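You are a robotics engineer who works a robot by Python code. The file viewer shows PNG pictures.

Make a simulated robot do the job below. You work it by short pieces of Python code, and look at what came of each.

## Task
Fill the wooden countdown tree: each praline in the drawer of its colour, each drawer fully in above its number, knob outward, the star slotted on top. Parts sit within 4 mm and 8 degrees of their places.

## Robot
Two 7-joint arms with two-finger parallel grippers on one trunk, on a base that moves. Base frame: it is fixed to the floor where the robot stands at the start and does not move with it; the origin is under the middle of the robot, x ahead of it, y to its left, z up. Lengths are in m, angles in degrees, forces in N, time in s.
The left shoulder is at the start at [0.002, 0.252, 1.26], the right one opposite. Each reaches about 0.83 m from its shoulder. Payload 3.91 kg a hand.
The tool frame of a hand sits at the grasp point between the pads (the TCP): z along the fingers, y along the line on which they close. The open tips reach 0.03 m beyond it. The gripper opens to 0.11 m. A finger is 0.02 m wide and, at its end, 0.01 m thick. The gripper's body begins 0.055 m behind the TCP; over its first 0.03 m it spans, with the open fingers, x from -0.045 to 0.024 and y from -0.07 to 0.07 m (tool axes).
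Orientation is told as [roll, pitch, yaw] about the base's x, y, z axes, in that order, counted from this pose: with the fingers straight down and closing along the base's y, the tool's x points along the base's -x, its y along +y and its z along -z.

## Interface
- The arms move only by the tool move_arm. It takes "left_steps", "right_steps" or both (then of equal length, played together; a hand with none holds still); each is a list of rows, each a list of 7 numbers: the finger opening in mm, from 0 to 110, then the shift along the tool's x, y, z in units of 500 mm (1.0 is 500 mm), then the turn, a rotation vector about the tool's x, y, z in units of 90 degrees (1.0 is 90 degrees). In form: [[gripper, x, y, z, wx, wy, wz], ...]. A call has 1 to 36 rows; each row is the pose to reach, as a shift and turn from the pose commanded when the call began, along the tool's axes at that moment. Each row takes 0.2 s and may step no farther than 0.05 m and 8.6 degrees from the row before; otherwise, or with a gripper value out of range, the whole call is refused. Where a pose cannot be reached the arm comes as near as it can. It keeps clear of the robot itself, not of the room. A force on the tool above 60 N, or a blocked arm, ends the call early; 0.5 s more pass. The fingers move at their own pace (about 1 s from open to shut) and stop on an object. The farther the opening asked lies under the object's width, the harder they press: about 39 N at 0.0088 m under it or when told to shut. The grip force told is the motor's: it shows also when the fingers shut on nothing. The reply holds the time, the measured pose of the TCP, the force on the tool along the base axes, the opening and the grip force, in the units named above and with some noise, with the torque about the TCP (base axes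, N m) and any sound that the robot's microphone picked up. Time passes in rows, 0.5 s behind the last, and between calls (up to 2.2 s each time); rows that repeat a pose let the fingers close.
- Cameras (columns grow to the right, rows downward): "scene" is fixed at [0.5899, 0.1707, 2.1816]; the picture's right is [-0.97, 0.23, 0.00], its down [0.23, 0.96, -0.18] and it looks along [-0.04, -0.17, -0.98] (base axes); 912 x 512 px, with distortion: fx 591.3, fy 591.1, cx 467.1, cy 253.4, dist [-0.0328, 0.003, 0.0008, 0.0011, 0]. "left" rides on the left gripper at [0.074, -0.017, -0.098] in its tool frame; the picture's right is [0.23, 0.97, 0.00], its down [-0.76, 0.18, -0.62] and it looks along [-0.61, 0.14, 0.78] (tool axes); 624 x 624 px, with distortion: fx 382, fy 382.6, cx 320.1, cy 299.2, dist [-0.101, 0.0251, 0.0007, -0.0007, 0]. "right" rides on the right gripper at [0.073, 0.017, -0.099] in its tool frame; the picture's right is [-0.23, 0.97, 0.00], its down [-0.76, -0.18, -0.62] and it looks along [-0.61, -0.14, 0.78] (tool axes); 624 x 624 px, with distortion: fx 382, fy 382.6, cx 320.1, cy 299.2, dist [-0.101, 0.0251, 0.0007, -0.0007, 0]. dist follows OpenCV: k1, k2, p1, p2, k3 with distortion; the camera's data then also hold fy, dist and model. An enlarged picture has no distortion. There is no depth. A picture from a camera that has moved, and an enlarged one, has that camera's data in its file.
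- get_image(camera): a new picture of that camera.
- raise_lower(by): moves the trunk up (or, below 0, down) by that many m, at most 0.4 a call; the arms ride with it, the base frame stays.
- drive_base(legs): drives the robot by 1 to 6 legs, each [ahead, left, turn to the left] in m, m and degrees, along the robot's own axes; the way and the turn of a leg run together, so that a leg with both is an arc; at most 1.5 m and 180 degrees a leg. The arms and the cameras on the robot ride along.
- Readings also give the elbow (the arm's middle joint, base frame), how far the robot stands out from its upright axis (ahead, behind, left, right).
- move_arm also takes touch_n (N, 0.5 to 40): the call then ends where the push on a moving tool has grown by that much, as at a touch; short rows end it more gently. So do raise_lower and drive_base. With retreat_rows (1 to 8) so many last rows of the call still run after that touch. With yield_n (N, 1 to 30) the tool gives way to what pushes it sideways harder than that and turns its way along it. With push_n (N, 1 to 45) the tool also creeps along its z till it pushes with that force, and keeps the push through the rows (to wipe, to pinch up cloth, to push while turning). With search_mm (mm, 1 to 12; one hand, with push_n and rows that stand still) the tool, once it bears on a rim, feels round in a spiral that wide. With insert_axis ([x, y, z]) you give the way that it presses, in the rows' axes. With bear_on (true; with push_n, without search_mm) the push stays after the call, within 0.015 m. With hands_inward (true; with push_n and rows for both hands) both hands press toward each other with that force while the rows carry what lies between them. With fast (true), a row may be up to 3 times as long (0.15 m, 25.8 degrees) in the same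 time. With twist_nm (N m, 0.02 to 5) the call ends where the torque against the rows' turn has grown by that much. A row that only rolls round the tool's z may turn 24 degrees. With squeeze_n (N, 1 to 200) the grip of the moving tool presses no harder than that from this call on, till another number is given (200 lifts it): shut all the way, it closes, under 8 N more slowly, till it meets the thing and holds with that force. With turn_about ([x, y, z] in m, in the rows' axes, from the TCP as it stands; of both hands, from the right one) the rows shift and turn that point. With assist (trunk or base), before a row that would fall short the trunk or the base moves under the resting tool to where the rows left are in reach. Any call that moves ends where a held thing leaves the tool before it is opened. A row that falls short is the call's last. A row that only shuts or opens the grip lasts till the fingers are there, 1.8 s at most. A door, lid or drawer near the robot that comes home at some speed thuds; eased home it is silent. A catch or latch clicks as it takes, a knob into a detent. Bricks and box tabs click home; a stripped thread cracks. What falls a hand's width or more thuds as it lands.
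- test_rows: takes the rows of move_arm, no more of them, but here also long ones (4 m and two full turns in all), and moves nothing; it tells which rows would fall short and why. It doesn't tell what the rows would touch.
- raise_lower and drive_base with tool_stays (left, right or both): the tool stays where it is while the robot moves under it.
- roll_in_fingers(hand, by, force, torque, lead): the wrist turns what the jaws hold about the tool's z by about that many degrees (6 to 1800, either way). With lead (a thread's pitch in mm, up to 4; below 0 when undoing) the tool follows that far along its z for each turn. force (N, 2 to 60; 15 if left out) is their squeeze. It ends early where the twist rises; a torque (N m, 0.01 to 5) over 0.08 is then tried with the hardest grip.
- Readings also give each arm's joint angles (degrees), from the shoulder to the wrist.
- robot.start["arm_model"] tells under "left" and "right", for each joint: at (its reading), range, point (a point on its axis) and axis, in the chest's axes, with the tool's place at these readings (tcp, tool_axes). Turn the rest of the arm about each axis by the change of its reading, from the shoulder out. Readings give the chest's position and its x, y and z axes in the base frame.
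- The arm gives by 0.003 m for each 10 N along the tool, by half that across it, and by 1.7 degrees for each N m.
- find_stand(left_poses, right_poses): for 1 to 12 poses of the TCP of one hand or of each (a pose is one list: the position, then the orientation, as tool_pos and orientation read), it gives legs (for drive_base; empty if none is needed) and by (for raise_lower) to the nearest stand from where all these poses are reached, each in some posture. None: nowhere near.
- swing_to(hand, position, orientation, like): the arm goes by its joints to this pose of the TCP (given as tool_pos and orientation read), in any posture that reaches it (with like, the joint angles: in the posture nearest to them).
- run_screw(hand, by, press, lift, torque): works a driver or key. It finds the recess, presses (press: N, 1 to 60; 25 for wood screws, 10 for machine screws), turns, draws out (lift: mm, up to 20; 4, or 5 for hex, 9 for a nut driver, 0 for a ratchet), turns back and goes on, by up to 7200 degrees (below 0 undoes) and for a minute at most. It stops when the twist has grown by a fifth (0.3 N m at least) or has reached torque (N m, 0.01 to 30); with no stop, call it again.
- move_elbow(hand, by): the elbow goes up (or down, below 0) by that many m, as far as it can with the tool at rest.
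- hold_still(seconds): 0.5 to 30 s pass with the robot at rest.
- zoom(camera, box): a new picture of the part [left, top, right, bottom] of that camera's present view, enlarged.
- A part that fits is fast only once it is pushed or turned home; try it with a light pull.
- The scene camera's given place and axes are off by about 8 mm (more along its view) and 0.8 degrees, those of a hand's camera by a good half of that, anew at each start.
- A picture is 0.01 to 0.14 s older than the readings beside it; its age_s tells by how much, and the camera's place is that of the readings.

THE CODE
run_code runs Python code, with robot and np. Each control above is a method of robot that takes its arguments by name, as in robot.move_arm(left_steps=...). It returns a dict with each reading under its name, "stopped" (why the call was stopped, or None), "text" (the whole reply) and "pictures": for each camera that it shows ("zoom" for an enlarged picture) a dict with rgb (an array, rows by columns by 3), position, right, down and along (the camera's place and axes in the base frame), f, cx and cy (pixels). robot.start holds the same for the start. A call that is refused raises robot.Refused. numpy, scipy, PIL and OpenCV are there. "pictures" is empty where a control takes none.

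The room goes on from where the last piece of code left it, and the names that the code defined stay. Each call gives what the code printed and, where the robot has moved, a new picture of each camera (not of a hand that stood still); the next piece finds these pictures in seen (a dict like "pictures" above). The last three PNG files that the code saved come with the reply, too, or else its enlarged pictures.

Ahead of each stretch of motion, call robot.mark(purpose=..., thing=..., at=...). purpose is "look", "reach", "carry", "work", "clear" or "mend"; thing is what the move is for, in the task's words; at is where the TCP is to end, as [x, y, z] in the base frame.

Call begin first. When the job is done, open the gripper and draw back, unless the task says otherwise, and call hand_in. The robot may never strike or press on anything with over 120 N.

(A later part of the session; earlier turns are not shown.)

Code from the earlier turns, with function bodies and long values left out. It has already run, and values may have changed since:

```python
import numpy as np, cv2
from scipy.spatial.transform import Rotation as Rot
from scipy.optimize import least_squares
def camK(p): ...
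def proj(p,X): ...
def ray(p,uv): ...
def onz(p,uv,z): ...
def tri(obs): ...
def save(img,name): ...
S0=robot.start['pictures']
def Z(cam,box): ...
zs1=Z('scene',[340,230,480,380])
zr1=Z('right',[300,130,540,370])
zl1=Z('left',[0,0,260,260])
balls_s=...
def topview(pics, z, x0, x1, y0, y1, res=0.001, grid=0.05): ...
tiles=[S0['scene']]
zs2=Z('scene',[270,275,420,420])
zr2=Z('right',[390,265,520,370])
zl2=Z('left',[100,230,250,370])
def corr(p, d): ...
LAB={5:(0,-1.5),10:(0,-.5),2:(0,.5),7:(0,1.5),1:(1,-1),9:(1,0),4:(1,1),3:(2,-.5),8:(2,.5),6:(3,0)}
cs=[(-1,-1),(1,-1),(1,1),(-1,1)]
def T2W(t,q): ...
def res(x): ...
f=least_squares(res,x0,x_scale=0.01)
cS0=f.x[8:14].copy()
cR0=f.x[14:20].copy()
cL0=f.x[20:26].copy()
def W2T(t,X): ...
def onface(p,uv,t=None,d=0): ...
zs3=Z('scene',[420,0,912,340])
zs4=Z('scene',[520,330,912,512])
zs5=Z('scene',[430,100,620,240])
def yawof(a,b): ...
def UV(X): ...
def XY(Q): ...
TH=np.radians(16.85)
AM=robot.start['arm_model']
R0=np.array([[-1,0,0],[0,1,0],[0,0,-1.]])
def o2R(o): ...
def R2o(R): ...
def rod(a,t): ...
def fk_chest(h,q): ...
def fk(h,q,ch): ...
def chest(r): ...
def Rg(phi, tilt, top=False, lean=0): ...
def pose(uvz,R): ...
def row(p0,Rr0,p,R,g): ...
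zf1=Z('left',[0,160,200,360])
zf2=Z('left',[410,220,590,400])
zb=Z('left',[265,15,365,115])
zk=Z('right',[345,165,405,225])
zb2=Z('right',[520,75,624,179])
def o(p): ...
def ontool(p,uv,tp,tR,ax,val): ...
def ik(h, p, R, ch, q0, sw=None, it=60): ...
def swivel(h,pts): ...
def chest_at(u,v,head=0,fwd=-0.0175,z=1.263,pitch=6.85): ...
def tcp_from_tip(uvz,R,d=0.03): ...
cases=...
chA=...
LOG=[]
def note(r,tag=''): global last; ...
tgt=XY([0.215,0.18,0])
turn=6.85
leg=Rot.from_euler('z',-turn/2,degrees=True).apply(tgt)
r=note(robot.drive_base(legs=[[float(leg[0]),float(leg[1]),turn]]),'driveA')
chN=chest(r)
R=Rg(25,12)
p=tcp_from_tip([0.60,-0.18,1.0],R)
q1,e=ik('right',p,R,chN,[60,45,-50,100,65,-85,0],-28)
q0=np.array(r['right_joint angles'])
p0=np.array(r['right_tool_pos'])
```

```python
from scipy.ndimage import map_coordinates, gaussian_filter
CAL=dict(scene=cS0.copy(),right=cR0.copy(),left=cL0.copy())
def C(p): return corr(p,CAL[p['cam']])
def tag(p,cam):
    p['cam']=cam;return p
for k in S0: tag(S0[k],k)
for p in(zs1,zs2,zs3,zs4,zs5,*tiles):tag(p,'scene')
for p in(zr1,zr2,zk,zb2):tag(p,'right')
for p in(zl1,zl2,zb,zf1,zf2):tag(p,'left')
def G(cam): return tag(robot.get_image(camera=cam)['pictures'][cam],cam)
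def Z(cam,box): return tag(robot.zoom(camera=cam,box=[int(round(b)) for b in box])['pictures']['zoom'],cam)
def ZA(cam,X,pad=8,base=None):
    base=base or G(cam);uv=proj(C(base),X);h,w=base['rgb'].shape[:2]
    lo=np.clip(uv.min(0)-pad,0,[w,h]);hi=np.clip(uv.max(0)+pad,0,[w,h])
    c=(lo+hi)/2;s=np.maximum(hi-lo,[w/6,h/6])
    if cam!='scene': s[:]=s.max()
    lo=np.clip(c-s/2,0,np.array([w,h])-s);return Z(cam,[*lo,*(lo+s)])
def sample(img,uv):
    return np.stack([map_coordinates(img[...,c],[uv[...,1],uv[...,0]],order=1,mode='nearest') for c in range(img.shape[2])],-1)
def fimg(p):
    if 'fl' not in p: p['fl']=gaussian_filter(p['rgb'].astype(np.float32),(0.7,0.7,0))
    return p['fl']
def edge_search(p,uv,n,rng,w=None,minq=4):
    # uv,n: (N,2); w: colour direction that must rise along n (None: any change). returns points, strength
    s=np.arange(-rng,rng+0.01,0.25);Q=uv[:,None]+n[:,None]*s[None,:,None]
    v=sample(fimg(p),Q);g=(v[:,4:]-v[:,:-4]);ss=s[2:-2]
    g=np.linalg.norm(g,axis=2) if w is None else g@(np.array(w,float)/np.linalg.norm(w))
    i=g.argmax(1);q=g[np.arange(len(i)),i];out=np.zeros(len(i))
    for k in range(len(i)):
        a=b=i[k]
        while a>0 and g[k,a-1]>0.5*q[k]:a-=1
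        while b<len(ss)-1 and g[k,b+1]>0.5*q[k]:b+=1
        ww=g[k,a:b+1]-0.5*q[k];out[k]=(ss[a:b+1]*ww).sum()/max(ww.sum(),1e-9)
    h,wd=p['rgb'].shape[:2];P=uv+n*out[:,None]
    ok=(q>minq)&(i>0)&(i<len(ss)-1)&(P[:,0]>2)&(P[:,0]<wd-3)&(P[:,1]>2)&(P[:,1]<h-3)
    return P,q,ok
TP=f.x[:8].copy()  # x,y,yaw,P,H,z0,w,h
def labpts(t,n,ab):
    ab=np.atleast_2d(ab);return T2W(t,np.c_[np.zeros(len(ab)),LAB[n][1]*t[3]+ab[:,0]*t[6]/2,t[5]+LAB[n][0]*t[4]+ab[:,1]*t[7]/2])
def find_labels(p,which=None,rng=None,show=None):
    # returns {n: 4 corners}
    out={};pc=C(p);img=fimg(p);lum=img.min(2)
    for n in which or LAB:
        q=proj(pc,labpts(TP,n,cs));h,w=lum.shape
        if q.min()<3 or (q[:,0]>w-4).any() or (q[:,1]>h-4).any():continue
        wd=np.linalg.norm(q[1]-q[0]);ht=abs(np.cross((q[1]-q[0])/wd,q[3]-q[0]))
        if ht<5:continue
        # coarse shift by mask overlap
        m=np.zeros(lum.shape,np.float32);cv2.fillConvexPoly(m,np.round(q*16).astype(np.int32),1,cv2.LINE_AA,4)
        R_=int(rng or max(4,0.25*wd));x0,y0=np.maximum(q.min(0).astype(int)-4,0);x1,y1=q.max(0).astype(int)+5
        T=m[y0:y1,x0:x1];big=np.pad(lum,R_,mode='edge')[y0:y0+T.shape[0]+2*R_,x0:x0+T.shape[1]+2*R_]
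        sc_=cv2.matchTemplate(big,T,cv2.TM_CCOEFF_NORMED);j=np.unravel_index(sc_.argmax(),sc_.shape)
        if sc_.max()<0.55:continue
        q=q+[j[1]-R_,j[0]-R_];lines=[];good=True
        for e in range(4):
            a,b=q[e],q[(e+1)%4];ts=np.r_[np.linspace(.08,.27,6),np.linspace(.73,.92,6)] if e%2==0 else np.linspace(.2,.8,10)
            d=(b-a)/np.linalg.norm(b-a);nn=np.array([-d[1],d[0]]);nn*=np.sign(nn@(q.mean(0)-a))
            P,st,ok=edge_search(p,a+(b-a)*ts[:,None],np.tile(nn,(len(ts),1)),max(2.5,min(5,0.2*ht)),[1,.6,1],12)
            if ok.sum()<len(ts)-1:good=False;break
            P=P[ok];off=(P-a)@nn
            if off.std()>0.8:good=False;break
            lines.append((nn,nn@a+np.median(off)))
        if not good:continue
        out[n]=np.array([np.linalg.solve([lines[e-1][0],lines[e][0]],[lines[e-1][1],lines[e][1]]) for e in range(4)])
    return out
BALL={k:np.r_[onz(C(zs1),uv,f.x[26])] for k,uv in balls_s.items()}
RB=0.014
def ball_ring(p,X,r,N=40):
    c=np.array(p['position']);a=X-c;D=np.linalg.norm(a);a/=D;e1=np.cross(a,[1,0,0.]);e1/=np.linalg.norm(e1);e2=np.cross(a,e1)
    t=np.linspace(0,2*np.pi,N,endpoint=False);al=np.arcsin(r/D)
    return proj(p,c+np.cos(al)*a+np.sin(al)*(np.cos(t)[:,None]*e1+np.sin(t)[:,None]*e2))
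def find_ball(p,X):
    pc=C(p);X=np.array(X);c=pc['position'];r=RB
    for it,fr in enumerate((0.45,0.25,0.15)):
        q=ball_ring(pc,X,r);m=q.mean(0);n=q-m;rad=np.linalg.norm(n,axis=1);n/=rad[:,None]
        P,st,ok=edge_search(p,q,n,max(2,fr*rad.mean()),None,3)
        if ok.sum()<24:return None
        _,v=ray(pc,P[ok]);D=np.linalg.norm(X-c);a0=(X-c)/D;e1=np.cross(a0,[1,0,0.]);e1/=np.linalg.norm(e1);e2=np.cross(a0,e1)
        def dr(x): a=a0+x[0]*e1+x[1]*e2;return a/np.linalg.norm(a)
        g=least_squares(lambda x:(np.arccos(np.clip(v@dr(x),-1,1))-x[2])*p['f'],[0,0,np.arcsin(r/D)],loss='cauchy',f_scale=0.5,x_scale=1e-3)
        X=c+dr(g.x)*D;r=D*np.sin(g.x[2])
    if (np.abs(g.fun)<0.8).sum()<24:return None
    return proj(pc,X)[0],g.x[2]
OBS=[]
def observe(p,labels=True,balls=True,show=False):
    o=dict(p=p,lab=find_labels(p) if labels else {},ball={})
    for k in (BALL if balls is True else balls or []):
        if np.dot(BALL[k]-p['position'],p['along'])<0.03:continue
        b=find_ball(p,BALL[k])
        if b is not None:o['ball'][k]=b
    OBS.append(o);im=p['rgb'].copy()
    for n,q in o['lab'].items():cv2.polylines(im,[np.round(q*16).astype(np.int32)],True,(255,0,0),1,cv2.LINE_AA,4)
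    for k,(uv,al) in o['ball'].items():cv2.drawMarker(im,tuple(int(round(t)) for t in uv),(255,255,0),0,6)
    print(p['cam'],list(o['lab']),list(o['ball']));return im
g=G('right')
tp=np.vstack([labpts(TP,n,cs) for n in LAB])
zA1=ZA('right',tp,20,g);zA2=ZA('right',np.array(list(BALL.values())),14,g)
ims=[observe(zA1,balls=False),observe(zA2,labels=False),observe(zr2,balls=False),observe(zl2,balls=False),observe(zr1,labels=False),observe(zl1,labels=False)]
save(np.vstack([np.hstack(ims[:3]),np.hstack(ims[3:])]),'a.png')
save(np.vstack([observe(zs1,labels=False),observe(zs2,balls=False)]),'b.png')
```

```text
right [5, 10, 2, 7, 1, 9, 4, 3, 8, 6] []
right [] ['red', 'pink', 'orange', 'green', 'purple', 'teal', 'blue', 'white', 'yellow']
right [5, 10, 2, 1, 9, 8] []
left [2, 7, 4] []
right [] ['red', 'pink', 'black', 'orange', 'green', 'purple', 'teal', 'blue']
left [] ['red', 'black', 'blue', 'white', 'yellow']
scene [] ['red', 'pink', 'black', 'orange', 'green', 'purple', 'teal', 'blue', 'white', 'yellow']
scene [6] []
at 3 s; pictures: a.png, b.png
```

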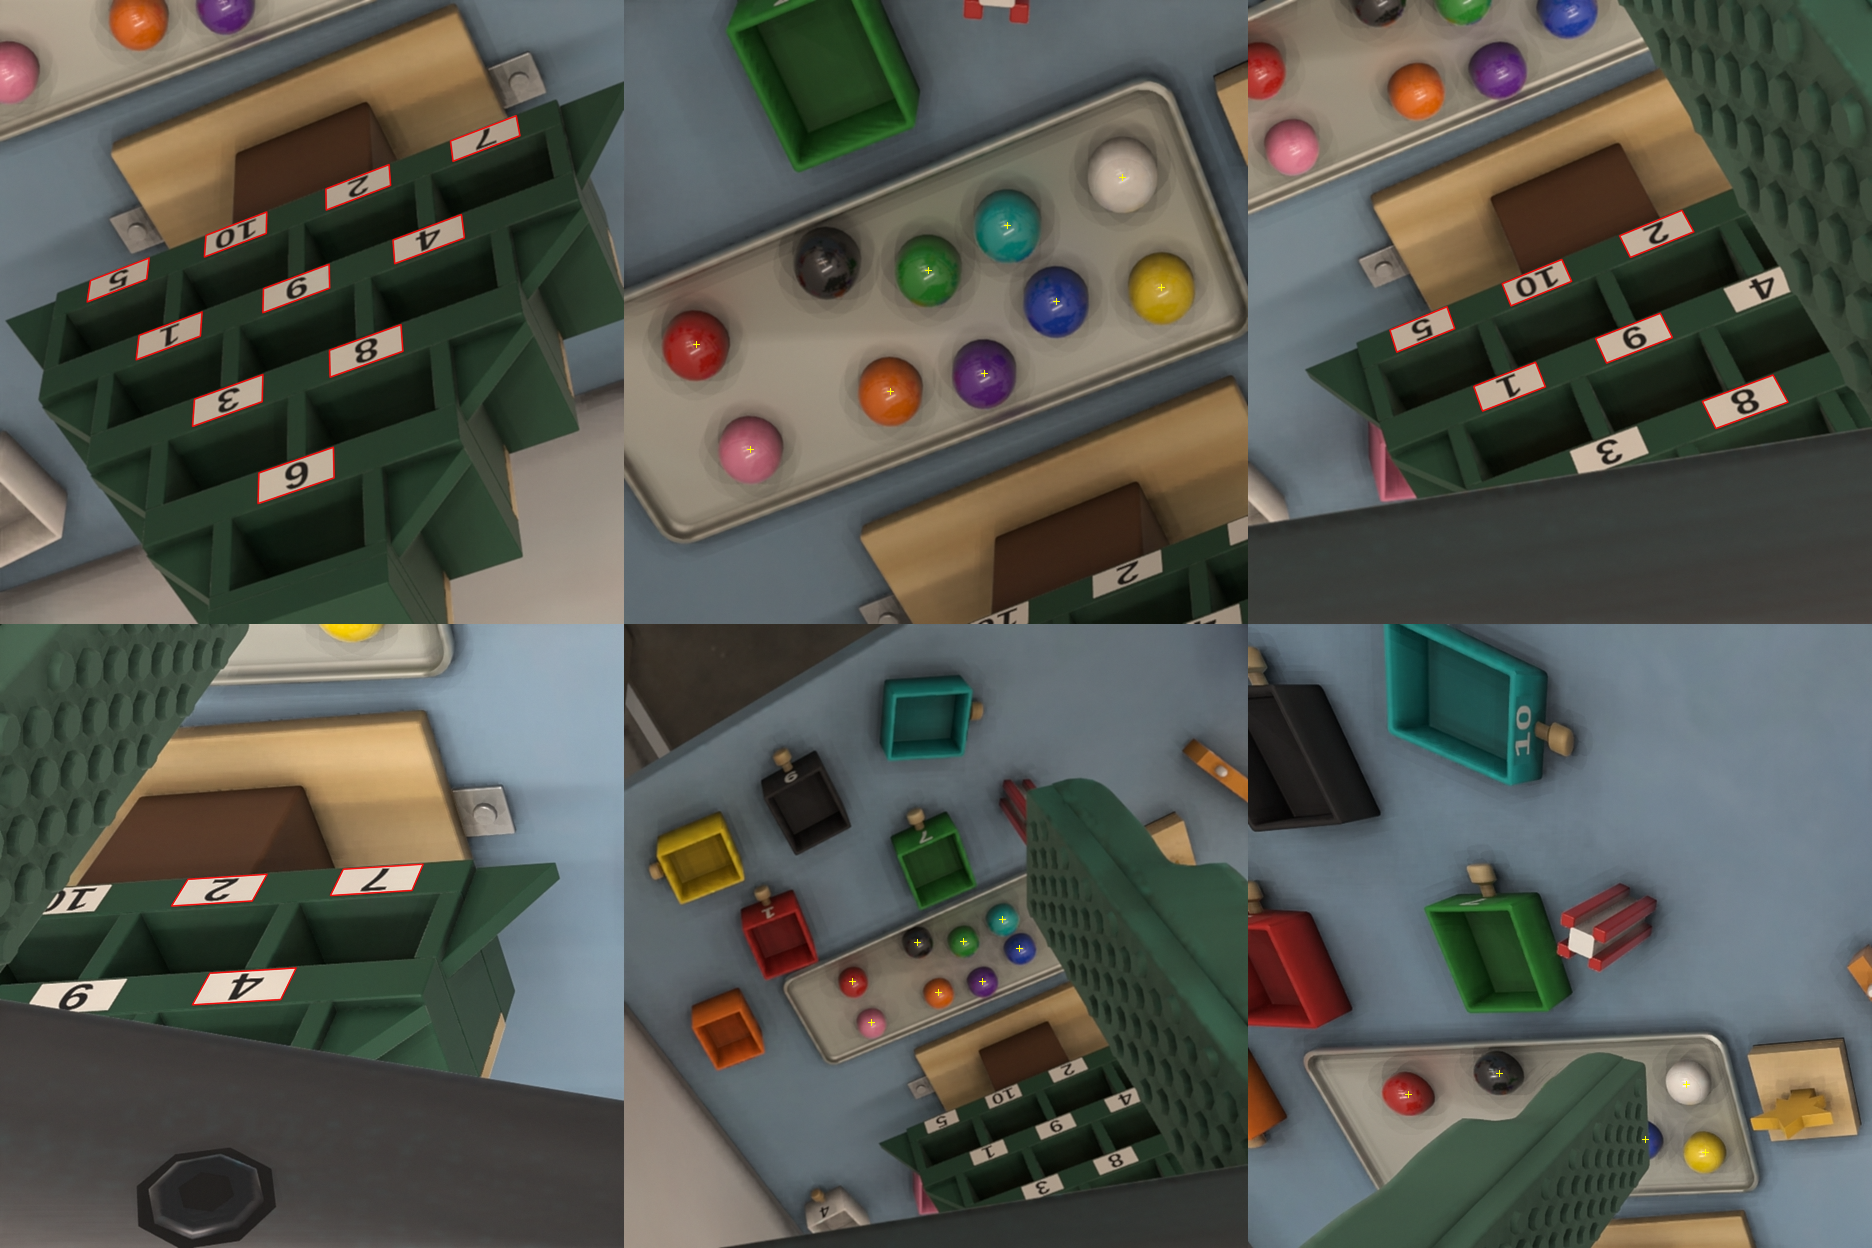

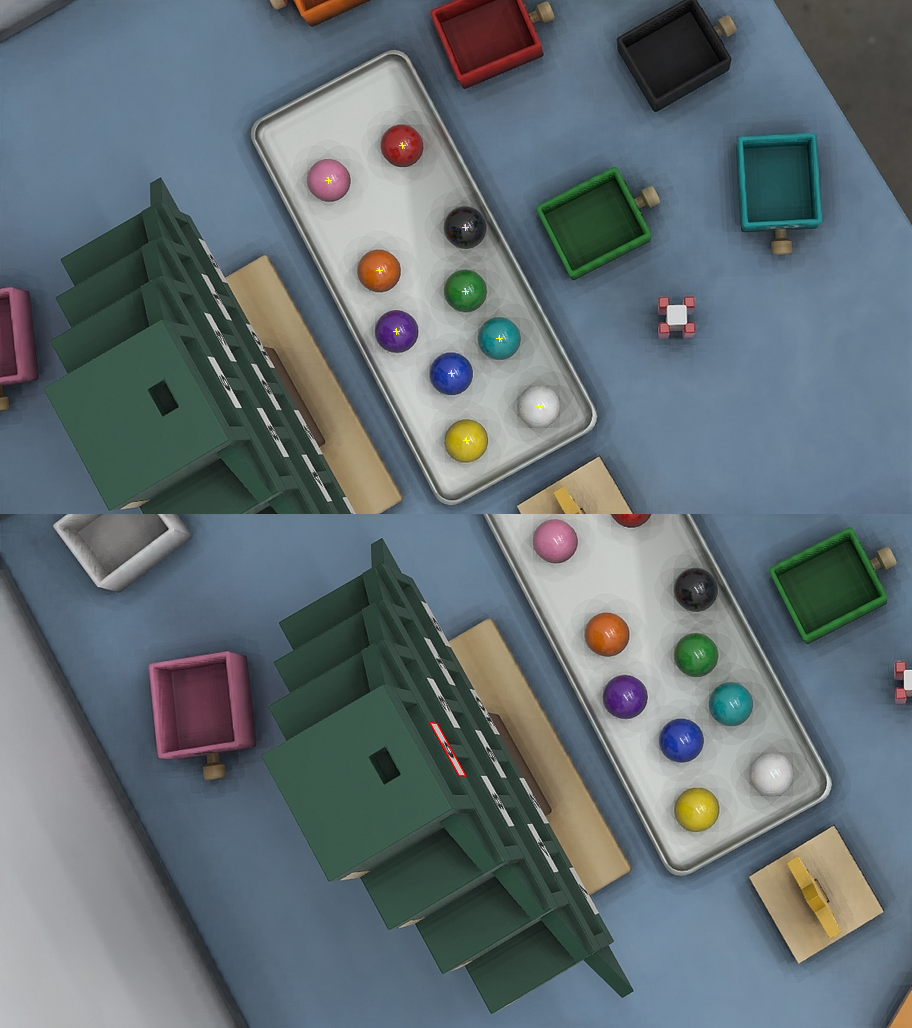

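```python
fr1=Z('right',[110,235,214,339]);fr2=Z('right',[440,172,544,276]);fl1=Z('left',[80,160,184,264]);fl2=Z('left',[410,225,514,329])
def en(p,g=0.6): return (255*(p['rgb']/255.)**g).astype(np.uint8)
save(np.vstack([np.hstack([en(fr1),en(fr2)]),np.hstack([en(fl1),en(fl2)])]),'a.png')
```

```text
at 3 s; pictures: a.png
```

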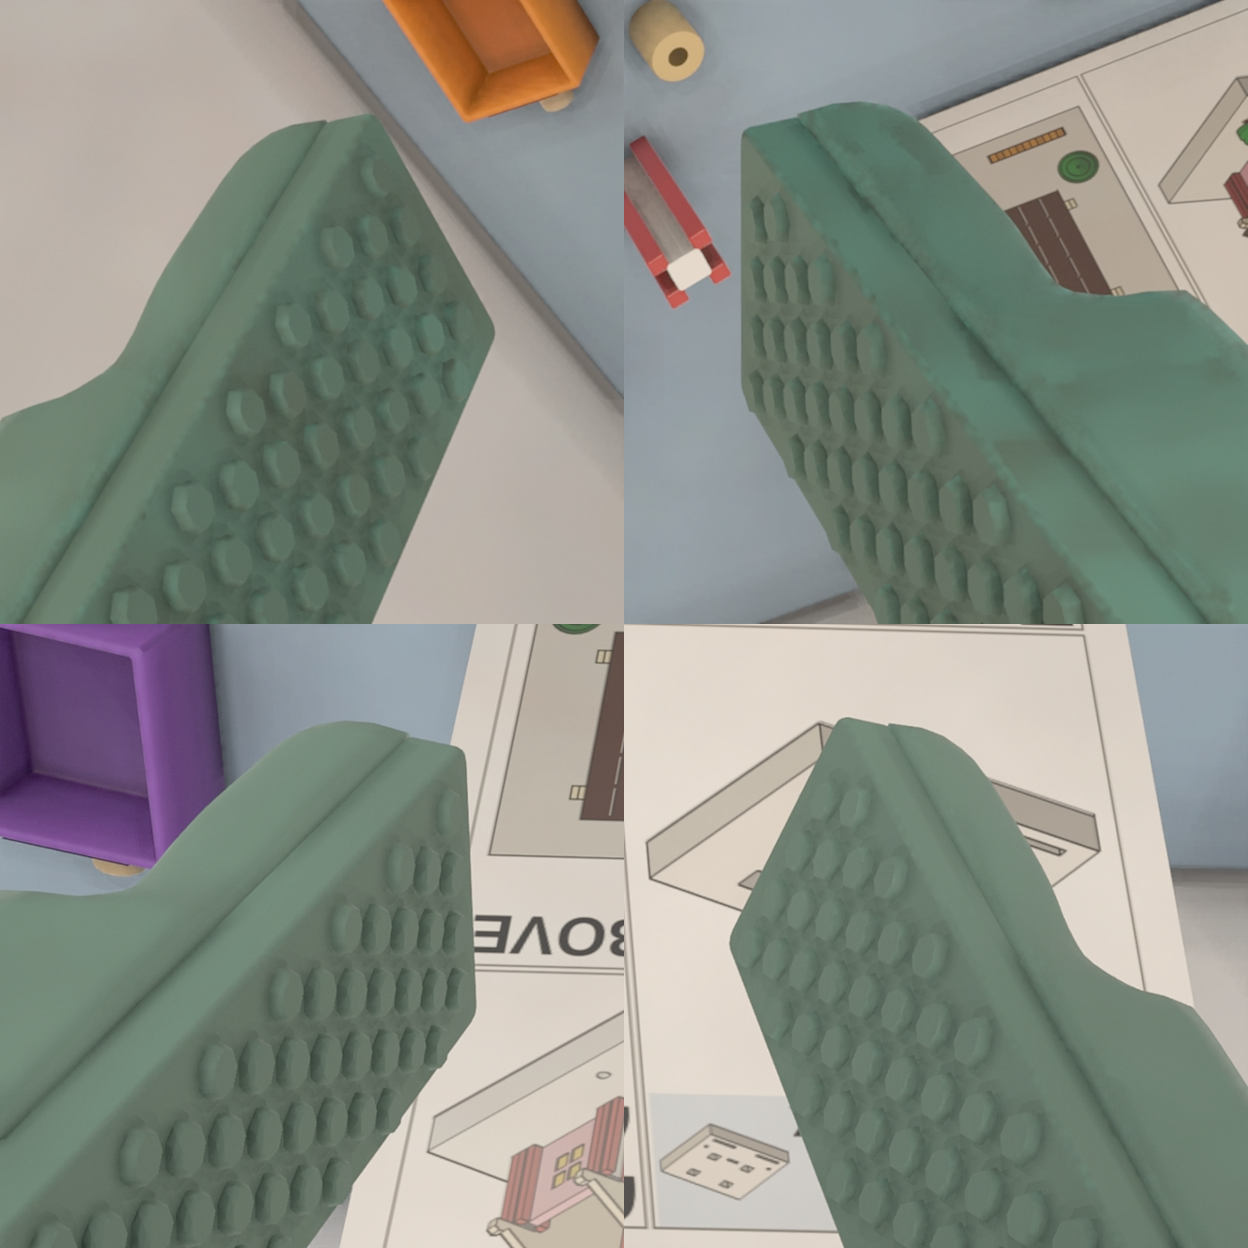

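```python
def mount(r,h):
    p=r['pictures'][h];R=o2R(r[h+'_orientation']);t=np.array(r[h+'_tool_pos'])
    return [R.T@(p['position']-t)]+[R.T@p[k] for k in('right','down','along')]
for h in('left','right'): print(h,np.array(mount(robot.start,h)))
MOUNT={h:mount(robot.start,h) for h in('left','right')}
def intool(p):
    q=dict(p);q['position'],q['right'],q['down'],q['along']=MOUNT[p['cam']];return q
FING=[(fr1,(1,-1),(375,112)),(fr1,(-1,-1),(497,332)),(fr2,(1,1),(117,128)),(fr2,(-1,1),(117,388)),(fl1,(1,-1),(464,124)),(fl1,(-1,-1),(477,393)),(fl2,(1,1),(219,92)),(fl2,(-1,1),(104,318))]
BN=list(BALL);BZ=f.x[26];FP=np.array([0.01,0.0554,0.03])
def bundle(verbose=True,sp=0.0004,sr=0.001):
    global TP,BZ,RB,FP
    # every hand picture pose gets a small free error of its own (shared by pictures of the same pose)
    keys=[];gi=[]
    for o in OBS:
        p=o['p'];k=-1
        if p['cam']!='scene':
            for j,(cam,pos,al) in enumerate(keys):
                if cam==p['cam'] and np.linalg.norm(pos-p['position'])<0.0015 and np.linalg.norm(al-p['along'])<0.006:k=j
            if k<0:keys.append((p['cam'],p['position'],p['along']));k=len(keys)-1
        gi.append(k)
    x0=np.r_[TP,CAL['scene'],CAL['right'],CAL['left'],BZ,RB,FP,np.array([BALL[k][:2] for k in BN]).ravel(),np.zeros(6*len(keys))]
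    def res(x,det=False):
        t=x[:8];cal=dict(scene=x[8:14],right=x[14:20],left=x[20:26]);B=x[31:51].reshape(-1,2);E=x[51:].reshape(-1,6);r=[];info=[]
        for o,k in zip(OBS,gi):
            p=corr(o['p'],cal[o['p']['cam']]+(E[k] if k>=0 else 0));a=[]
            if o['lab']:
                a+=list((proj(p,np.vstack([labpts(t,n,cs) for n in o['lab']]))-np.vstack(list(o['lab'].values()))).ravel()/0.7)
            for n,(uv,al) in o['ball'].items():
                X=np.r_[B[BN.index(n)],x[26]];a+=list((proj(p,X)[0]-uv)/0.4);a.append((np.arcsin(x[27]/np.linalg.norm(X-p['position']))-al)*p['f']/1.0)
            r+=a;info.append(round(float(np.sqrt(np.mean(np.square(a)))),1) if a else 0)
        a=[]
        for p,(sx,sy),uv in FING: a+=list((proj(corr(intool(p),cal[p['cam']]),[sx*x[28],sy*x[29],x[30]])[0]-uv)/3)
        r+=a+list((x[28:31]-[0.01,0.0554,0.03])/[0.0007,0.0005,0.0007])
        for c,(a_,b_) in dict(scene=(.006,.009),right=(.0035,.005),left=(.0035,.005)).items(): r+=list(cal[c][:3]/a_)+list(cal[c][3:]/b_)
        r+=list((E/np.array([sp]*3+[sr]*3)).ravel())
        if det: print('rms',info,'fing',np.round(a,1));print('pose err mm/mrad',(E*1000).round(1).tolist())
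        return np.array(r)
    g=least_squares(res,x0,x_scale=0.003,loss='soft_l1',f_scale=2)
    x=g.x;TP=x[:8];CAL.update(scene=x[8:14],right=x[14:20],left=x[20:26]);BZ,RB,FP=x[26],x[27],x[28:31]
    for i,k in enumerate(BN):BALL[k]=np.r_[x[31+2*i:33+2*i],BZ]
    sd=np.sqrt(np.diag(np.linalg.pinv(g.jac.T@g.jac)))
    if verbose:
        res(x,True);print('tree',UV([TP[0],TP[1],TP[5]]),np.degrees(TP[2]).round(2),TP[3:],'sd',sd[:8]);print('ball z,r',BZ,RB,sd[26:28],'finger',FP)
        for c in CAL:print(c,(CAL[c]*1000).round(1))
OBS[5]['ball'].pop('blue',None);OBS[7]['lab']={}
bundle()
for k in BN:print(k,UV(BALL[k]))
```

```text
left [[ 0.0734 -0.0171 -0.0961]
 [ 0.2296  0.9732  0.0003]
 [-0.7607  0.1796 -0.6239]
 [-0.6073  0.1431  0.7815]]
right [[ 0.074   0.0175 -0.1014]
 [-0.2289  0.9734 -0.0005]
 [-0.7628 -0.1797 -0.6213]
 [-0.6048 -0.1419  0.7837]]
rms [0.2, 0.5, 0.2, 0.5, 0.2, 1.3, 1.4, 0] fing [ 0.2 -0.   0.5 -0.4 -0.7 -0.6 -0.2  0.6  0.1  0.2 -0.7 -0.2  0.2  0.3  0.7  0.3]
pose err mm/mrad [[0.2, 0.5, -0.8, -0.9, -0.0, 0.0], [0.1, -0.1, 0.2, 0.5, 0.3, 0.1], [-0.2, -0.4, 0.3, 0.5, -0.3, -0.0]]
tree [ 0.7934 -0.1476  0.9351] 17.77 [0.0594 0.0574 0.9351 0.0304 0.0166] sd [0.0018 0.0007 0.0018 0.0002 0.0002 0.0025 0.0001 0.0001]
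ball z,r 0.8548488624870039 0.013926075175841384 [0.0026 0.0001] finger [0.0097 0.0558 0.0299]
scene [-2.9  1.1 22.3 -1.5 -2.8 -8.6]
right [ 1.8 -0.6  2.8 -1.3  2.2  3.8]
left [ 5.9  7.1 -1.3  2.3 -0.1  2.9]
red [ 0.6647 -0.2567  0.8548]
pink [ 0.717  -0.2603  0.8548]
black [ 0.6546 -0.1894  0.8548]
orange [ 0.7166 -0.1924  0.8548]
green [ 0.6743 -0.1534  0.8548]
purple [ 0.7252 -0.1526  0.8548]
teal [ 0.6701 -0.1159  0.8548]
blue [ 0.7077 -0.1116  0.8548]
white [ 0.67   -0.0665  0.8548]
yellow [ 0.7196 -0.0697  0.8548]
at 3 s; pictures: none, as the robot has not moved
```

```python
for i in range(6):
    r=robot.get_image(camera='right');p=r['pictures']['right'];print(list(r.keys()) if i==0 else '',p['position'],p['along'],p['right'])
print(r['text'])
print(zA1['position'],zA2['position'],seen['right']['position'],fr1['position'])
print(LOG[-1][1]['right_tool_pos'], last['pictures'].keys())
for h in('left','right'):
    print(h,np.array(mount(last,h)) if h in last['pictures'] else None)
    print(fk(h,last[h+'_joint angles'],chest(last))[0],last[h+'_tool_pos'])
```

```text
['stopped', 'text', 'taken', 'pictures'] [0.3643 0.142  1.5897] [ 0.6182 -0.0722 -0.7826] [0.1176 0.993  0.0012]
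 [0.3643 0.142  1.5897] [ 0.6182 -0.0722 -0.7826] [0.1176 0.993  0.0012]
 [0.3643 0.142  1.5897] [ 0.6182 -0.0722 -0.7826] [0.1176 0.993  0.0012]
 [0.3643 0.142  1.5897] [ 0.6182 -0.0722 -0.7826] [0.1176 0.993  0.0012]
 [0.3643 0.142  1.5897] [ 0.6182 -0.0722 -0.7826] [0.1176 0.993  0.0012]
 [0.3643 0.142  1.5897] [ 0.6182 -0.0722 -0.7826] [0.1176 0.993  0.0012]
taken
[0.3643 0.142  1.5897] [0.3643 0.142  1.5897] [0.3643 0.142  1.5897] [0.3643 0.142  1.5897]
[0.4396, 0.1335, 1.4918] dict_keys([])
left None
[0.5988 0.5747 1.2831] [0.5986, 0.5753, 1.282]
right None
[0.4385 0.1333 1.4913] [0.4396, 0.1335, 1.4918]
at 3 s; pictures: none, as the robot has not moved
```

```python
from scipy.ndimage import gaussian_filter1d
MOUNT['right'][0]=np.array([0.073,0.017,-0.099]);MOUNT['left'][0]=np.array([0.074,-0.017,-0.098])
MOUNT['right'][1:]=[np.array(v) for v in([-0.2284,0.9736,0],[-0.7616,-0.1787,-0.6229],[-0.6064,-0.1423,0.7823])]
# a hand state is [u,v,z of the fingertips' middle, heading, tilt, lean, opening mm]
def s2pose(s):
    R=Rg(s[3],s[4],False,s[5]);return XY(s[:3])-R[:,2]*0.03,R
def pose2s(p,R,g,near=0):
    M=Rot.from_euler('z',-TH).as_matrix()@R@R0.T
    a,b,c=Rot.from_matrix(M).as_euler('ZXY',degrees=True)
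    a=near+(a-near+180)%360-180
    return np.r_[UV(np.array(p)+R[:,2]*0.03),a,-c,b,g]
def meas(r,h,near=None): return pose2s(r[h+'_tool_pos'],o2R(r[h+'_orientation']),r[h+'_grip_width']*1000,ST[h][3] if near is None else near)
ST={h:meas(last,h,0) for h in('left','right')}
for h in ST:
    p,R,_,_=fk(h,last[h+'_joint angles'],chest(last));ST[h]=(ST[h]+pose2s(p,R,110))/2;ST[h][6]=110
print(ST)
def plan(s0,wps,vmax=0.044,vend=0.008,acc=0.012,rnd=0.018,vs=None):
    W=np.array([s0]+[list(w) for w in wps],float);D=[W[0]];V=[vmax];
    def dist(a,b):
        pa,Ra=s2pose(a);pb,Rb=s2pose(b)
        ang=np.linalg.norm(b[3:6]-a[3:6])
        return max(np.linalg.norm(pa-pb),ang/8*0.044,1e-4)
    for i in range(len(W)-1):
        n=max(2,int(dist(W[i],W[i+1])/0.0005))
        for k in range(1,n+1):D.append(W[i]+(W[i+1]-W[i])*k/n);V.append(vs[i] if vs else vmax)
    D=np.array(D);V=np.array(V);V[0]=V[1]
    if rnd>0 and len(W)>2:
        m=len(D)-1;E=np.vstack([2*D[0]-D[:0:-1],D,2*D[-1]-D[-2::-1]])
        D2=gaussian_filter1d(E,rnd/0.0005/2,axis=0,mode='nearest')[m:2*m+1];D2[0]=D[0];D2[-1]=D[-1];D=D2
    R=Rot.from_matrix(np.array([Rg(s[3],s[4],False,s[5]) for s in D]));P=XY(D[:,:3])-R.as_matrix()[:,:,2]*0.03
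    ds=np.maximum(np.linalg.norm(np.diff(P,axis=0),axis=1),np.degrees((R[:-1].inv()*R[1:]).magnitude())/8*0.044)+1e-7
    s=np.r_[0,np.cumsum(ds)];v=V.copy();v[0]=min(v[0],0.012);v[-1]=min(v[-1],vend)
    for i in range(1,len(v)):v[i]=min(v[i],np.sqrt(v[i-1]**2+2*acc*ds[i-1]))
    for i in range(len(v)-2,-1,-1):v[i]=min(v[i],np.sqrt(v[i+1]**2+2*acc*ds[i]))
    t=np.r_[0,np.cumsum(ds/((v[1:]+v[:-1])/2))];n=int(np.ceil(t[-1]));tt=np.linspace(0,t[-1],n+1)[1:]
    out=np.stack([np.interp(tt,t,D[:,j]) for j in range(7)],1);out[:,6]=np.clip(out[:,6],0,110);return out
def rows_of(h,S):
    p0,Rr0=s2pose(ST[h]);return [[float(x) for x in row(p0,Rr0,*s2pose(s),s[6])] for s in S]
def predict(h,S,r=None):
    r=r or last;q=np.array(r[h+'_joint angles']);ch=chest(r);Q=[];E=[];err=0
    for s in S:
        q,e=ik(h,*s2pose(s),ch,q,None,15);err=max(err,e);Q.append(q);E.append(UV(fk(h,q,ch)[2][3]))
    E=np.array(E);print('rows',len(S),'pred q',q.round(0),'elbow',E[-1].round(3),'min v,z',E[:,1].min().round(3),E[:,2].min().round(3),'err',round(err,4))
    return np.array(Q)
def test(h,S):
    predict(h,S);print(robot.test_rows(**{h+'_steps':rows_of(h,S[:36])})['text'])
MREC=[]
def run(h,S,**kw):
    for i in range(0,len(S),36):
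        part=S[i:i+36]
        r=note(robot.move_arm(**{h+'_steps':rows_of(h,part)},**kw),h)
        for c,p in r['pictures'].items():tag(p,c)
        m=meas(r,h,part[-1][3]);short=[k for k in r if 'short' in k]
        if h in r['pictures']:MREC.append((h,np.array(mount(r,h))))
        if r['stopped'] or short:
            ST[h]=m.copy();ST[h][6]=part[-1][6];print('STOPPED',r['text']);return r
        ST[h]=part[-1].copy()
    d=m-ST[h];pts=fk(h,r[h+'_joint angles'],chest(r))[2]
    extra={k:v for k,v in r.items() if 'sound' in k or 'heard' in k}
    print('t',r['time_s'],'at',m.round(4),'d mm/deg',np.r_[d[:3]*1000,d[3:6]].round(1),'F',r[h+'_ft_force'],'grip',r[h+'_grasp_force'],'q',r[h+'_joint angles'],'elbow',UV(r[h+'_elbow']).round(3),'sw',round(swivel(h,pts)),extra or '')
    return r
def mark(purpose,thing,s): robot.mark(purpose=purpose,thing=thing,at=[round(float(x),4) for x in s2pose(s)[0]])
gb=UV(BALL['green'])
S=plan(ST['right'],[[0.56,-0.10,1.2,-25,0,0,60],[gb[0]-0.02,gb[1]+0.01,0.99,-45,5,0,40]]);test('right',S)
```

```text
{'left': array([  0.7397,   0.3767,   1.2526, -10.4666,   0.1154,  -0.0328, 110.    ]), 'right': array([  0.4589,   0.0004,   1.4616, -10.5432,   0.0563,  -0.0445, 110.    ])}
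rows 15 pred q [ 114.   36. -124.   95.  -83.   66.  -91.] elbow [ 0.41  -0.298  1.328] min v,z -0.318 1.328 err 0.0
right hand would fall short: row 1, 2, 3, 4, 5, 6, 7, 8, 9, 10, 11, 12, 13, 14, 15 (row 1: the arm would meet the robot's body; short by 0.01 m and 1.0 degrees; another posture of the arm reaches the last pose; with assist the robot looks for a place from which the rows are in reach)
at 3 s; pictures: scene
```

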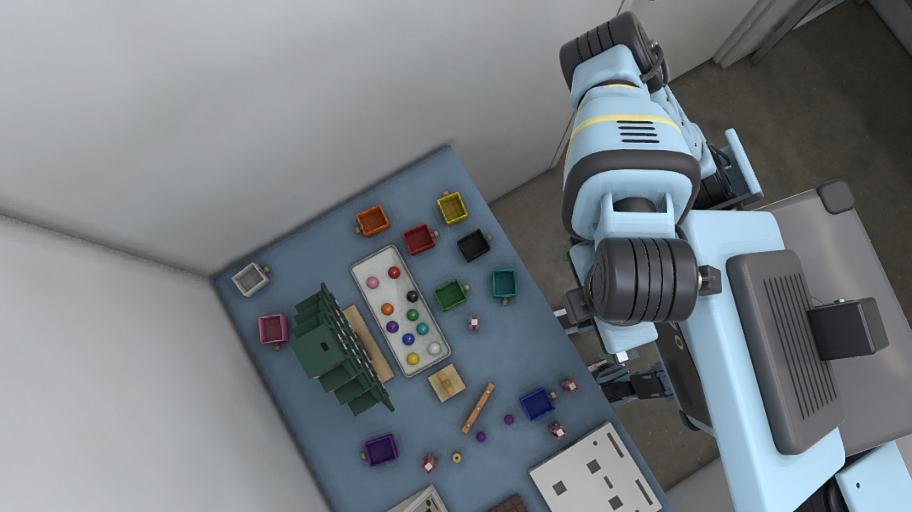

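```python
for wp in ([[0.56,-0.02,1.45,-12,3,0,100]],[[0.54,-0.03,1.46,-10.5,5,0,100],[0.60,-0.10,1.25,-25,5,0,60]]):
    S=plan(ST['right'],wp+[[gb[0]-0.02,gb[1]+0.01,0.99,-45,5,0,40]],rnd=0.05);test('right',S)
```

```text
rows 16 pred q [ 114.   36. -124.   95.  -82.   65.  -91.] elbow [ 0.411 -0.296  1.33 ] min v,z -0.299 1.33 err 0.0005
every row is in reach
rows 16 pred q [ 114.   36. -124.   95.  -83.   66.  -91.] elbow [ 0.41  -0.298  1.327] min v,z -0.305 1.327 err 0.0008
every row is in reach
at 3 s; pictures: scene
```

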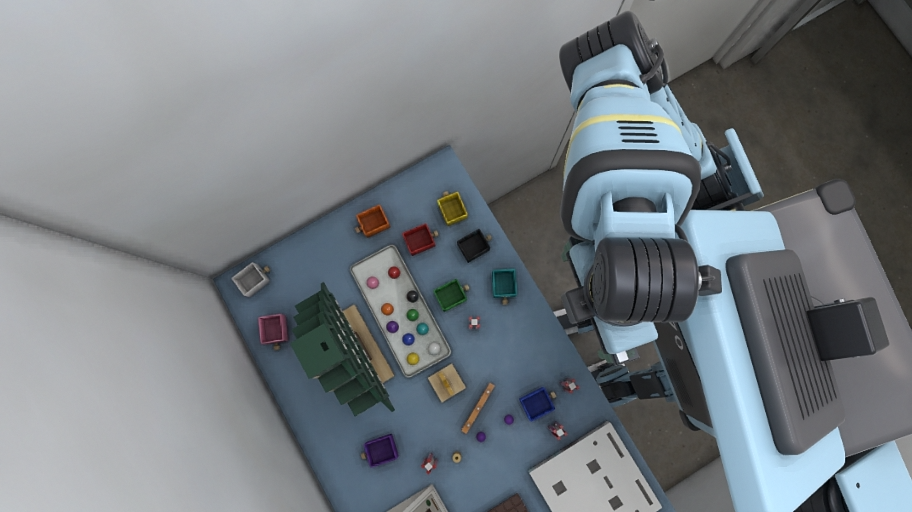

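```python
S=plan(ST['right'],[[0.54,-0.03,1.46,-10.5,5,0,100],[0.60,-0.10,1.25,-20,12,0,70],[0.645,-0.135,1.04,-30,14,0,60]],rnd=0.05,vend=0.015)
predict('right',S);mark('reach','green praline',S[-1]);r=run('right',S);print(r['text']);print(r['pictures'].keys())
```

```text
rows 14 pred q [ 120.   39. -122.  107.  -92.   68.  -95.] elbow [ 0.388 -0.311  1.354] min v,z -0.313 1.354 err 0.0008
t 5.9 at [  0.6478  -0.1326   1.04   -29.85    13.8      0.      60.6   ] d mm/deg [ 2.8  2.4 -0.   0.2 -0.2  0. ] F [0.0, -0.2, 0.4] grip 0.0 q [119.0, 39.7, -120.1, 106.6, -92.2, 68.9, -95.2] elbow [ 0.394 -0.312  1.349] sw 23 
time_s: 5.9
left_tool_pos: [0.6, 0.5754, 1.2817]
left_orientation: [0.0, 0.0, 6.4]
left_ft_force: [0.4, 0.2, -0.6]
left_ft_torque: [0.01, 0.02, 0.03]
left_grip_width: 0.1101
left_grasp_force: 0.1
left_joint angles: [119.7, 43.8, -88.1, 81.6, -75.7, 109.6, -139.4]
left_elbow: [0.3473, 0.7167, 1.3615]
right_tool_pos: [0.6514, 0.0625, 1.0691]
right_orientation: [0.0, -13.8, -13.0]
right_ft_force: [0.0, -0.2, 0.4]
right_ft_torque: [0.0, 0.01, 0.02]
right_grip_width: 0.0606
right_grasp_force: 0.0
right_joint angles: [119.0, 39.7, -120.1, 106.6, -92.2, 68.9, -95.2]
right_elbow: [0.4677, -0.1846, 1.3491]
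right joints allow a turn about the tool's z of: [260.0, -70.0]
trunk travel left (down, up): [-0.514, 0.0]
robot x, y, heading: [0.1524, 0.229, 6.3]
stands out: [0.532, 0.28, 0.529, 0.521]
chest position: [0.1389, 0.2268, 1.2621]
chest axes: [[0.9866, 0.1097, -0.1208], [-0.1105, 0.9939, 0.0], [0.1201, 0.0133, 0.9927]]
dict_keys([])
at 6 s; pictures: scene, right
```

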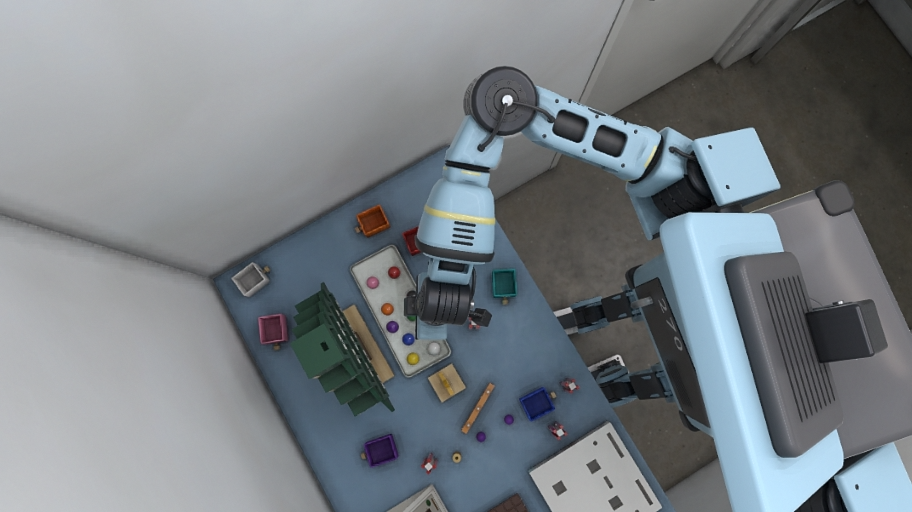

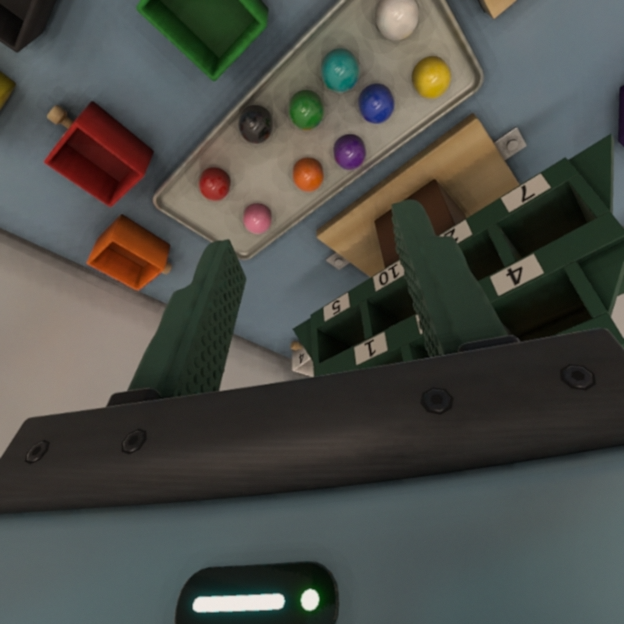

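```python
g=G('right')
zB1=ZA('right',np.array(list(BALL.values())),25,g);zB2=Z('right',[290,250,450,410]);zB3=Z('right',[440,150,620,330])
ims=[observe(zB1,labels=False),observe(zB2,balls=False),observe(zB3,balls=False)]
save(np.hstack(ims),'a.png')
bundle(sp=0.001,sr=0.0012)
for k in BN:print(k,UV(BALL[k]))
def camtool(p):
    # tool pose from a hand picture's camera pose
    h=p['cam'];Rc=camK(p)[2];Rm=np.array(MOUNT[h][1:]);R=Rc.T@Rm;u,_,vt=np.linalg.svd(R);R=u@vt
    return np.array(p['position'])-R@MOUNT[h][0],R
print('cam',pose2s(*camtool(g),60),'fk',pose2s(*fk('right',last['right_joint angles'],chest(last))[:2],60),'cmd',ST['right'])
```

```text
right [] ['red', 'pink', 'black', 'orange', 'white', 'yellow']
right [5, 1] []
right [7, 4] []
rms [0.3, 0.7, 0.3, 0.2, 0.5, 1.9, 1.3, 0, 2.0, 0.4, 0.4] fing [-0.3  0.2  0.2 -0.2 -0.1 -0.7  0.3  0.7  0.4  0.3 -0.2 -0.5 -0.4  0.2  0.1  0.1]
pose err mm/mrad [[-0.0, 0.6, -1.0, -1.1, 0.0, -0.2], [0.3, -0.3, 1.1, 0.5, 0.4, 0.3], [0.6, 0.0, -1.5, 0.1, -0.1, -0.1], [-0.4, -0.2, 1.2, 0.3, -0.4, 0.2]]
tree [ 0.7933 -0.148   0.9372] 17.76 [0.0594 0.0574 0.9372 0.0303 0.0164] sd [0.0014 0.0008 0.0017 0.0001 0.0002 0.0018 0.0001 0.0001]
ball z,r 0.8574574116096759 0.013944256355412086 [0.0019 0.0001] finger [0.0097 0.0556 0.03  ]
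scene [-3.2  1.4 19.9 -0.8 -2.5 -8.3]
right [ 2.2 -0.7  1.  -2.9  1.4  4.9]
left [ 6.4  6.   0.6 -0.1 -3.9  1.6]
red [ 0.6645 -0.2567  0.8575]
pink [ 0.7168 -0.2605  0.8575]
black [ 0.6549 -0.1899  0.8575]
orange [ 0.7163 -0.1925  0.8575]
green [ 0.6741 -0.1536  0.8575]
purple [ 0.725  -0.1528  0.8575]
teal [ 0.6699 -0.1161  0.8575]
blue [ 0.7075 -0.1118  0.8575]
white [ 0.6698 -0.0661  0.8575]
yellow [ 0.7194 -0.07    0.8575]
cam [  0.6479  -0.1322   1.0393 -29.7725  13.83     0.0175  60.    ] fk [  0.6479  -0.1329   1.0396 -29.9111  13.8673   0.0026  60.    ] cmd [  0.645  -0.135   1.04  -30.     14.      0.     60.   ]
at 6 s; pictures: a.png
```

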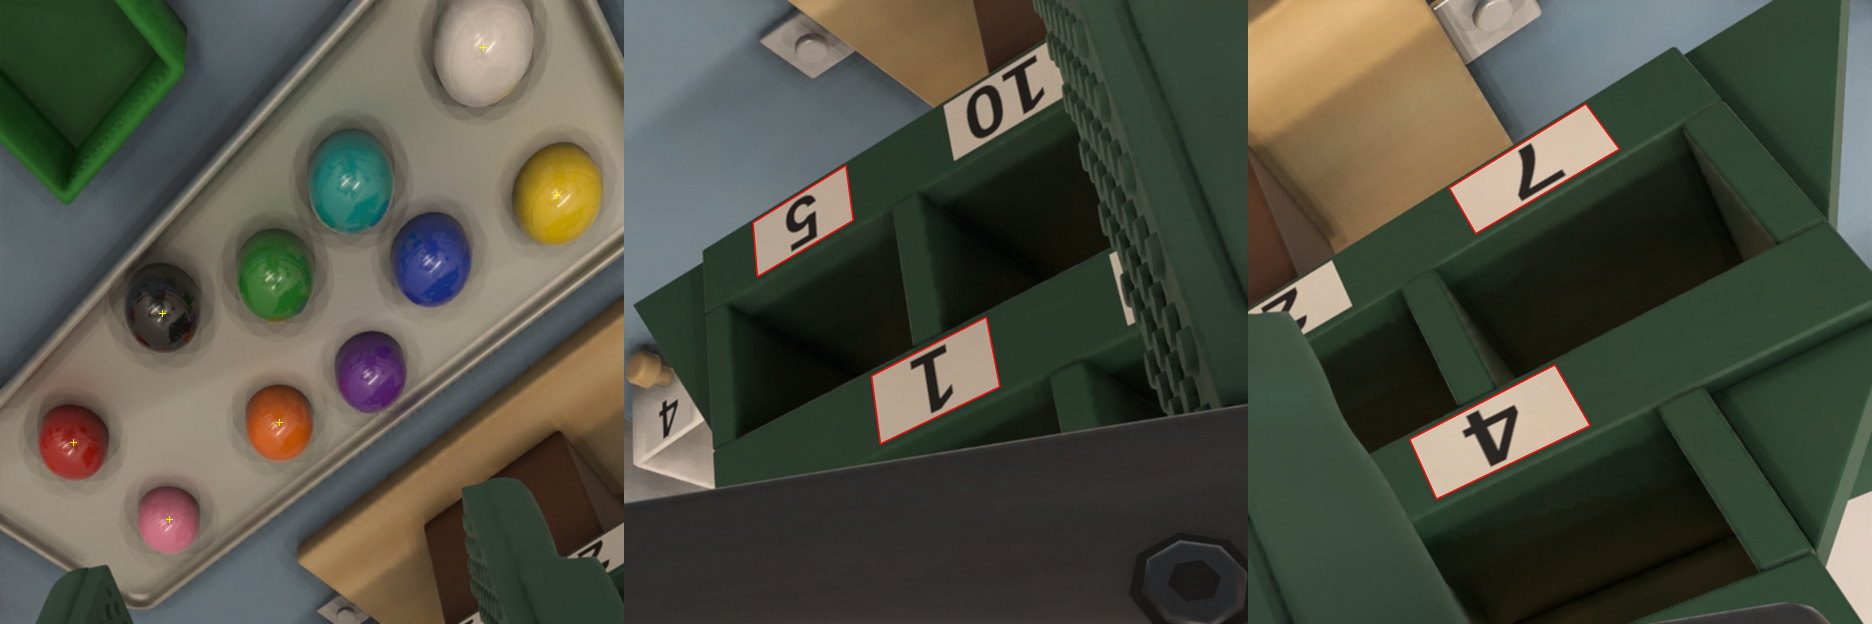

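```python
DD=dict(L=0.058,W=0.050,H=0.035,r=0.0012,zt=0.8405)
DR={k:np.array(v,float) for k,v in dict(pink=(.9507,-.2833,-110),white=(.9443,-.4069,10),purple=(.8696,.0635,167),orange=(.6426,-.3847,178),red=(.572,-.2941,-9),yellow=(.4704,-.3185,83),black=(.4734,-.22,0),green=(.5754,-.1498,-5),teal=(.4571,-.1126,-119),blue=(.5353,.1501,-2)).items()}
SG=np.array([[a,b,c] for c in(0,1) for a,b in((-1,-1),(1,-1),(1,1),(-1,1))],float)
def dlocal(dd,r=None):
    r=dd['r'] if r is None else r
    return np.c_[SG[:,0]*(dd['L']/2-r),SG[:,1]*(dd['W']/2-r),r+SG[:,2]*(dd['H']-2*r)]
def dworld(d,Q,dd=None):
    dd=dd or DD;a=np.radians(d[2]);c,s=np.cos(a),np.sin(a);Q=np.atleast_2d(Q)
    return np.atleast_2d(XY(np.c_[d[0]+c*Q[:,0]-s*Q[:,1],d[1]+s*Q[:,0]+c*Q[:,1],dd['zt']+Q[:,2]]))
def chroma(p):
    if 'ch' not in p:
        l=np.log(gaussian_filter(p['rgb'].astype(np.float32),(0.8,0.8,0))+12);m=l.mean(2,keepdims=True)
        p['ch']=np.concatenate([l-m,0.45*m],2)*100
    return p['ch']
def sil_points(p,X,r,rng,pc=None,excl=None):
    pc=pc or C(p);uv=proj(pc,X);dep=(X-pc['position'])@pc['along'];hull=cv2.convexHull(uv.astype(np.float32),returnPoints=False).ravel()
    out=[];cen=uv.mean(0);q=dict(p);q['fl']=chroma(p)
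    for a,b in zip(hull,np.roll(hull,-1)):
        Ln=np.linalg.norm(uv[b]-uv[a])
        if Ln<12:continue
        d=(uv[b]-uv[a])/Ln;n=np.array([-d[1],d[0]]);n*=np.sign(n@(uv[a]-cen));ts=np.linspace(.1,.9,int(np.clip(Ln/6,4,16)))
        off=r*p['f']/(dep[a]+dep[b])*2;P0=uv[a]+np.outer(ts,uv[b]-uv[a])+n*off
        ins=np.median(sample(q['fl'],P0-n*(rng+1)),0);ou=np.median(sample(q['fl'],P0+n*(rng+1)),0)
        if np.linalg.norm(ou-ins)<6:continue
        P,st,ok=edge_search(q,P0,np.tile(n,(len(ts),1)),rng,ou-ins,1.5)
        if ok.sum()>=3:out.append((a,b,P[ok]))
    return out
def sil_res(pc,X,r,pts):
    uv=proj(pc,X);dep=(X-pc['position'])@pc['along'];cen=uv.mean(0);R=[]
    for a,b,P in pts:
        d=uv[b]-uv[a];d/=np.linalg.norm(d);n=np.array([-d[1],d[0]]);n*=np.sign(n@(uv[a]-cen));z=(dep[a]+dep[b])/2
        R.append(((P-uv[a])@n)*z/pc['f']-r)
    return np.concatenate(R)*1000 if R else np.zeros(0)
def fit_drawer(k,pics,rngs=(0.006,0.003,0.0015),show=False,upd=True):
    d=DR[k].copy()
    for rg in rngs:
        X=dworld(d,dlocal(DD));ob=[(C(p),sil_points(p,X,DD['r'],max(2.5,rg*p['f']/((X[0]-p['position'])@p['along'])))) for p in pics]
        g=least_squares(lambda x:np.concatenate([sil_res(pc,dworld(x,dlocal(DD)),DD['r'],pts) for pc,pts in ob]),d,x_scale=[.001,.001,1],loss='cauchy' if rg<0.004 else 'soft_l1',f_scale=0.4);d=g.x
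    if upd:DR[k]=d
    print(k,d.round(4),'n',len(g.fun),'med|r|',np.median(np.abs(g.fun)).round(2))
    return d,ob
def draw_drawer(p,d,ob=None):
    im=p['rgb'].copy();uv=proj(C(p),dworld(d,dlocal(DD,0)))
    for a,b in[(0,1),(1,2),(2,3),(3,0),(4,5),(5,6),(6,7),(7,4),(0,4),(1,5),(2,6),(3,7)]:cv2.line(im,tuple(np.round(uv[a]*16).astype(int).tolist()),tuple(np.round(uv[b]*16).astype(int).tolist()),(255,255,255),1,cv2.LINE_AA,4)
    for a,b,P in ob or []:
        for q in P:cv2.circle(im,tuple(np.round(q).astype(int).tolist()),1,(255,0,255),-1)
    return im
def crop(im,p,X,m=25,size=300):
    uv=proj(C(p),X);c=(uv.min(0)+uv.max(0))/2;s=(uv.max(0)-uv.min(0)).max()/2+m
    M=np.array([[size/2/s,0,size/2-c[0]*size/2/s],[0,size/2/s,size/2-c[1]*size/2/s]]);return cv2.warpAffine(im,M,(size,size))
def besttile(k):
    X=dworld(DR[k],dlocal(DD,0));best=None
    for p in tiles[1:]+[zs1,zs2,zs5]:
        uv=proj(C(p),X);h,w=p['rgb'].shape[:2];mg=min(uv.min(),w-uv[:,0].max(),h-uv[:,1].max())
        if best is None or mg>best[0]:best=(mg,p)
    return best[1]
gs=G('scene');SP={}
for k in DR:
    SP[k]=ZA('scene',dworld(DR[k],dlocal(DD,0)),8,gs) if k in('pink','white','purple','orange','teal','blue') else besttile(k)
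ims=[]
for k in DR:
    d,ob=fit_drawer(k,[SP[k]],(0.007,0.004,0.002,0.0015));ims.append(crop(draw_drawer(SP[k],d,ob[0][1]),SP[k],dworld(d,dlocal(DD,0))))
save(np.vstack([np.hstack(ims[:5]),np.hstack(ims[5:])]),'a.png')
```

```text
pink [   0.956    -0.2789 -110.1144] n 72 med|r| 0.33
white [ 0.9506 -0.402   8.7169] n 71 med|r| 0.16
purple [  0.8708   0.0645 168.6998] n 72 med|r| 0.3
orange [  0.6489  -0.383  175.475 ] n 70 med|r| 0.28
red [ 0.5799 -0.2944 -6.546 ] n 72 med|r| 0.25
yellow [ 0.474  -0.318  83.4237] n 35 med|r| 0.1
black [ 0.4803 -0.2214  0.2117] n 48 med|r| 0.27
green [ 0.5814 -0.1504 -2.7421] n 45 med|r| 0.08
teal [   0.4634   -0.1136 -116.7681] n 68 med|r| 0.07
blue [ 0.5345  0.1461 -3.8222] n 72 med|r| 0.2
at 6 s; pictures: a.png
```

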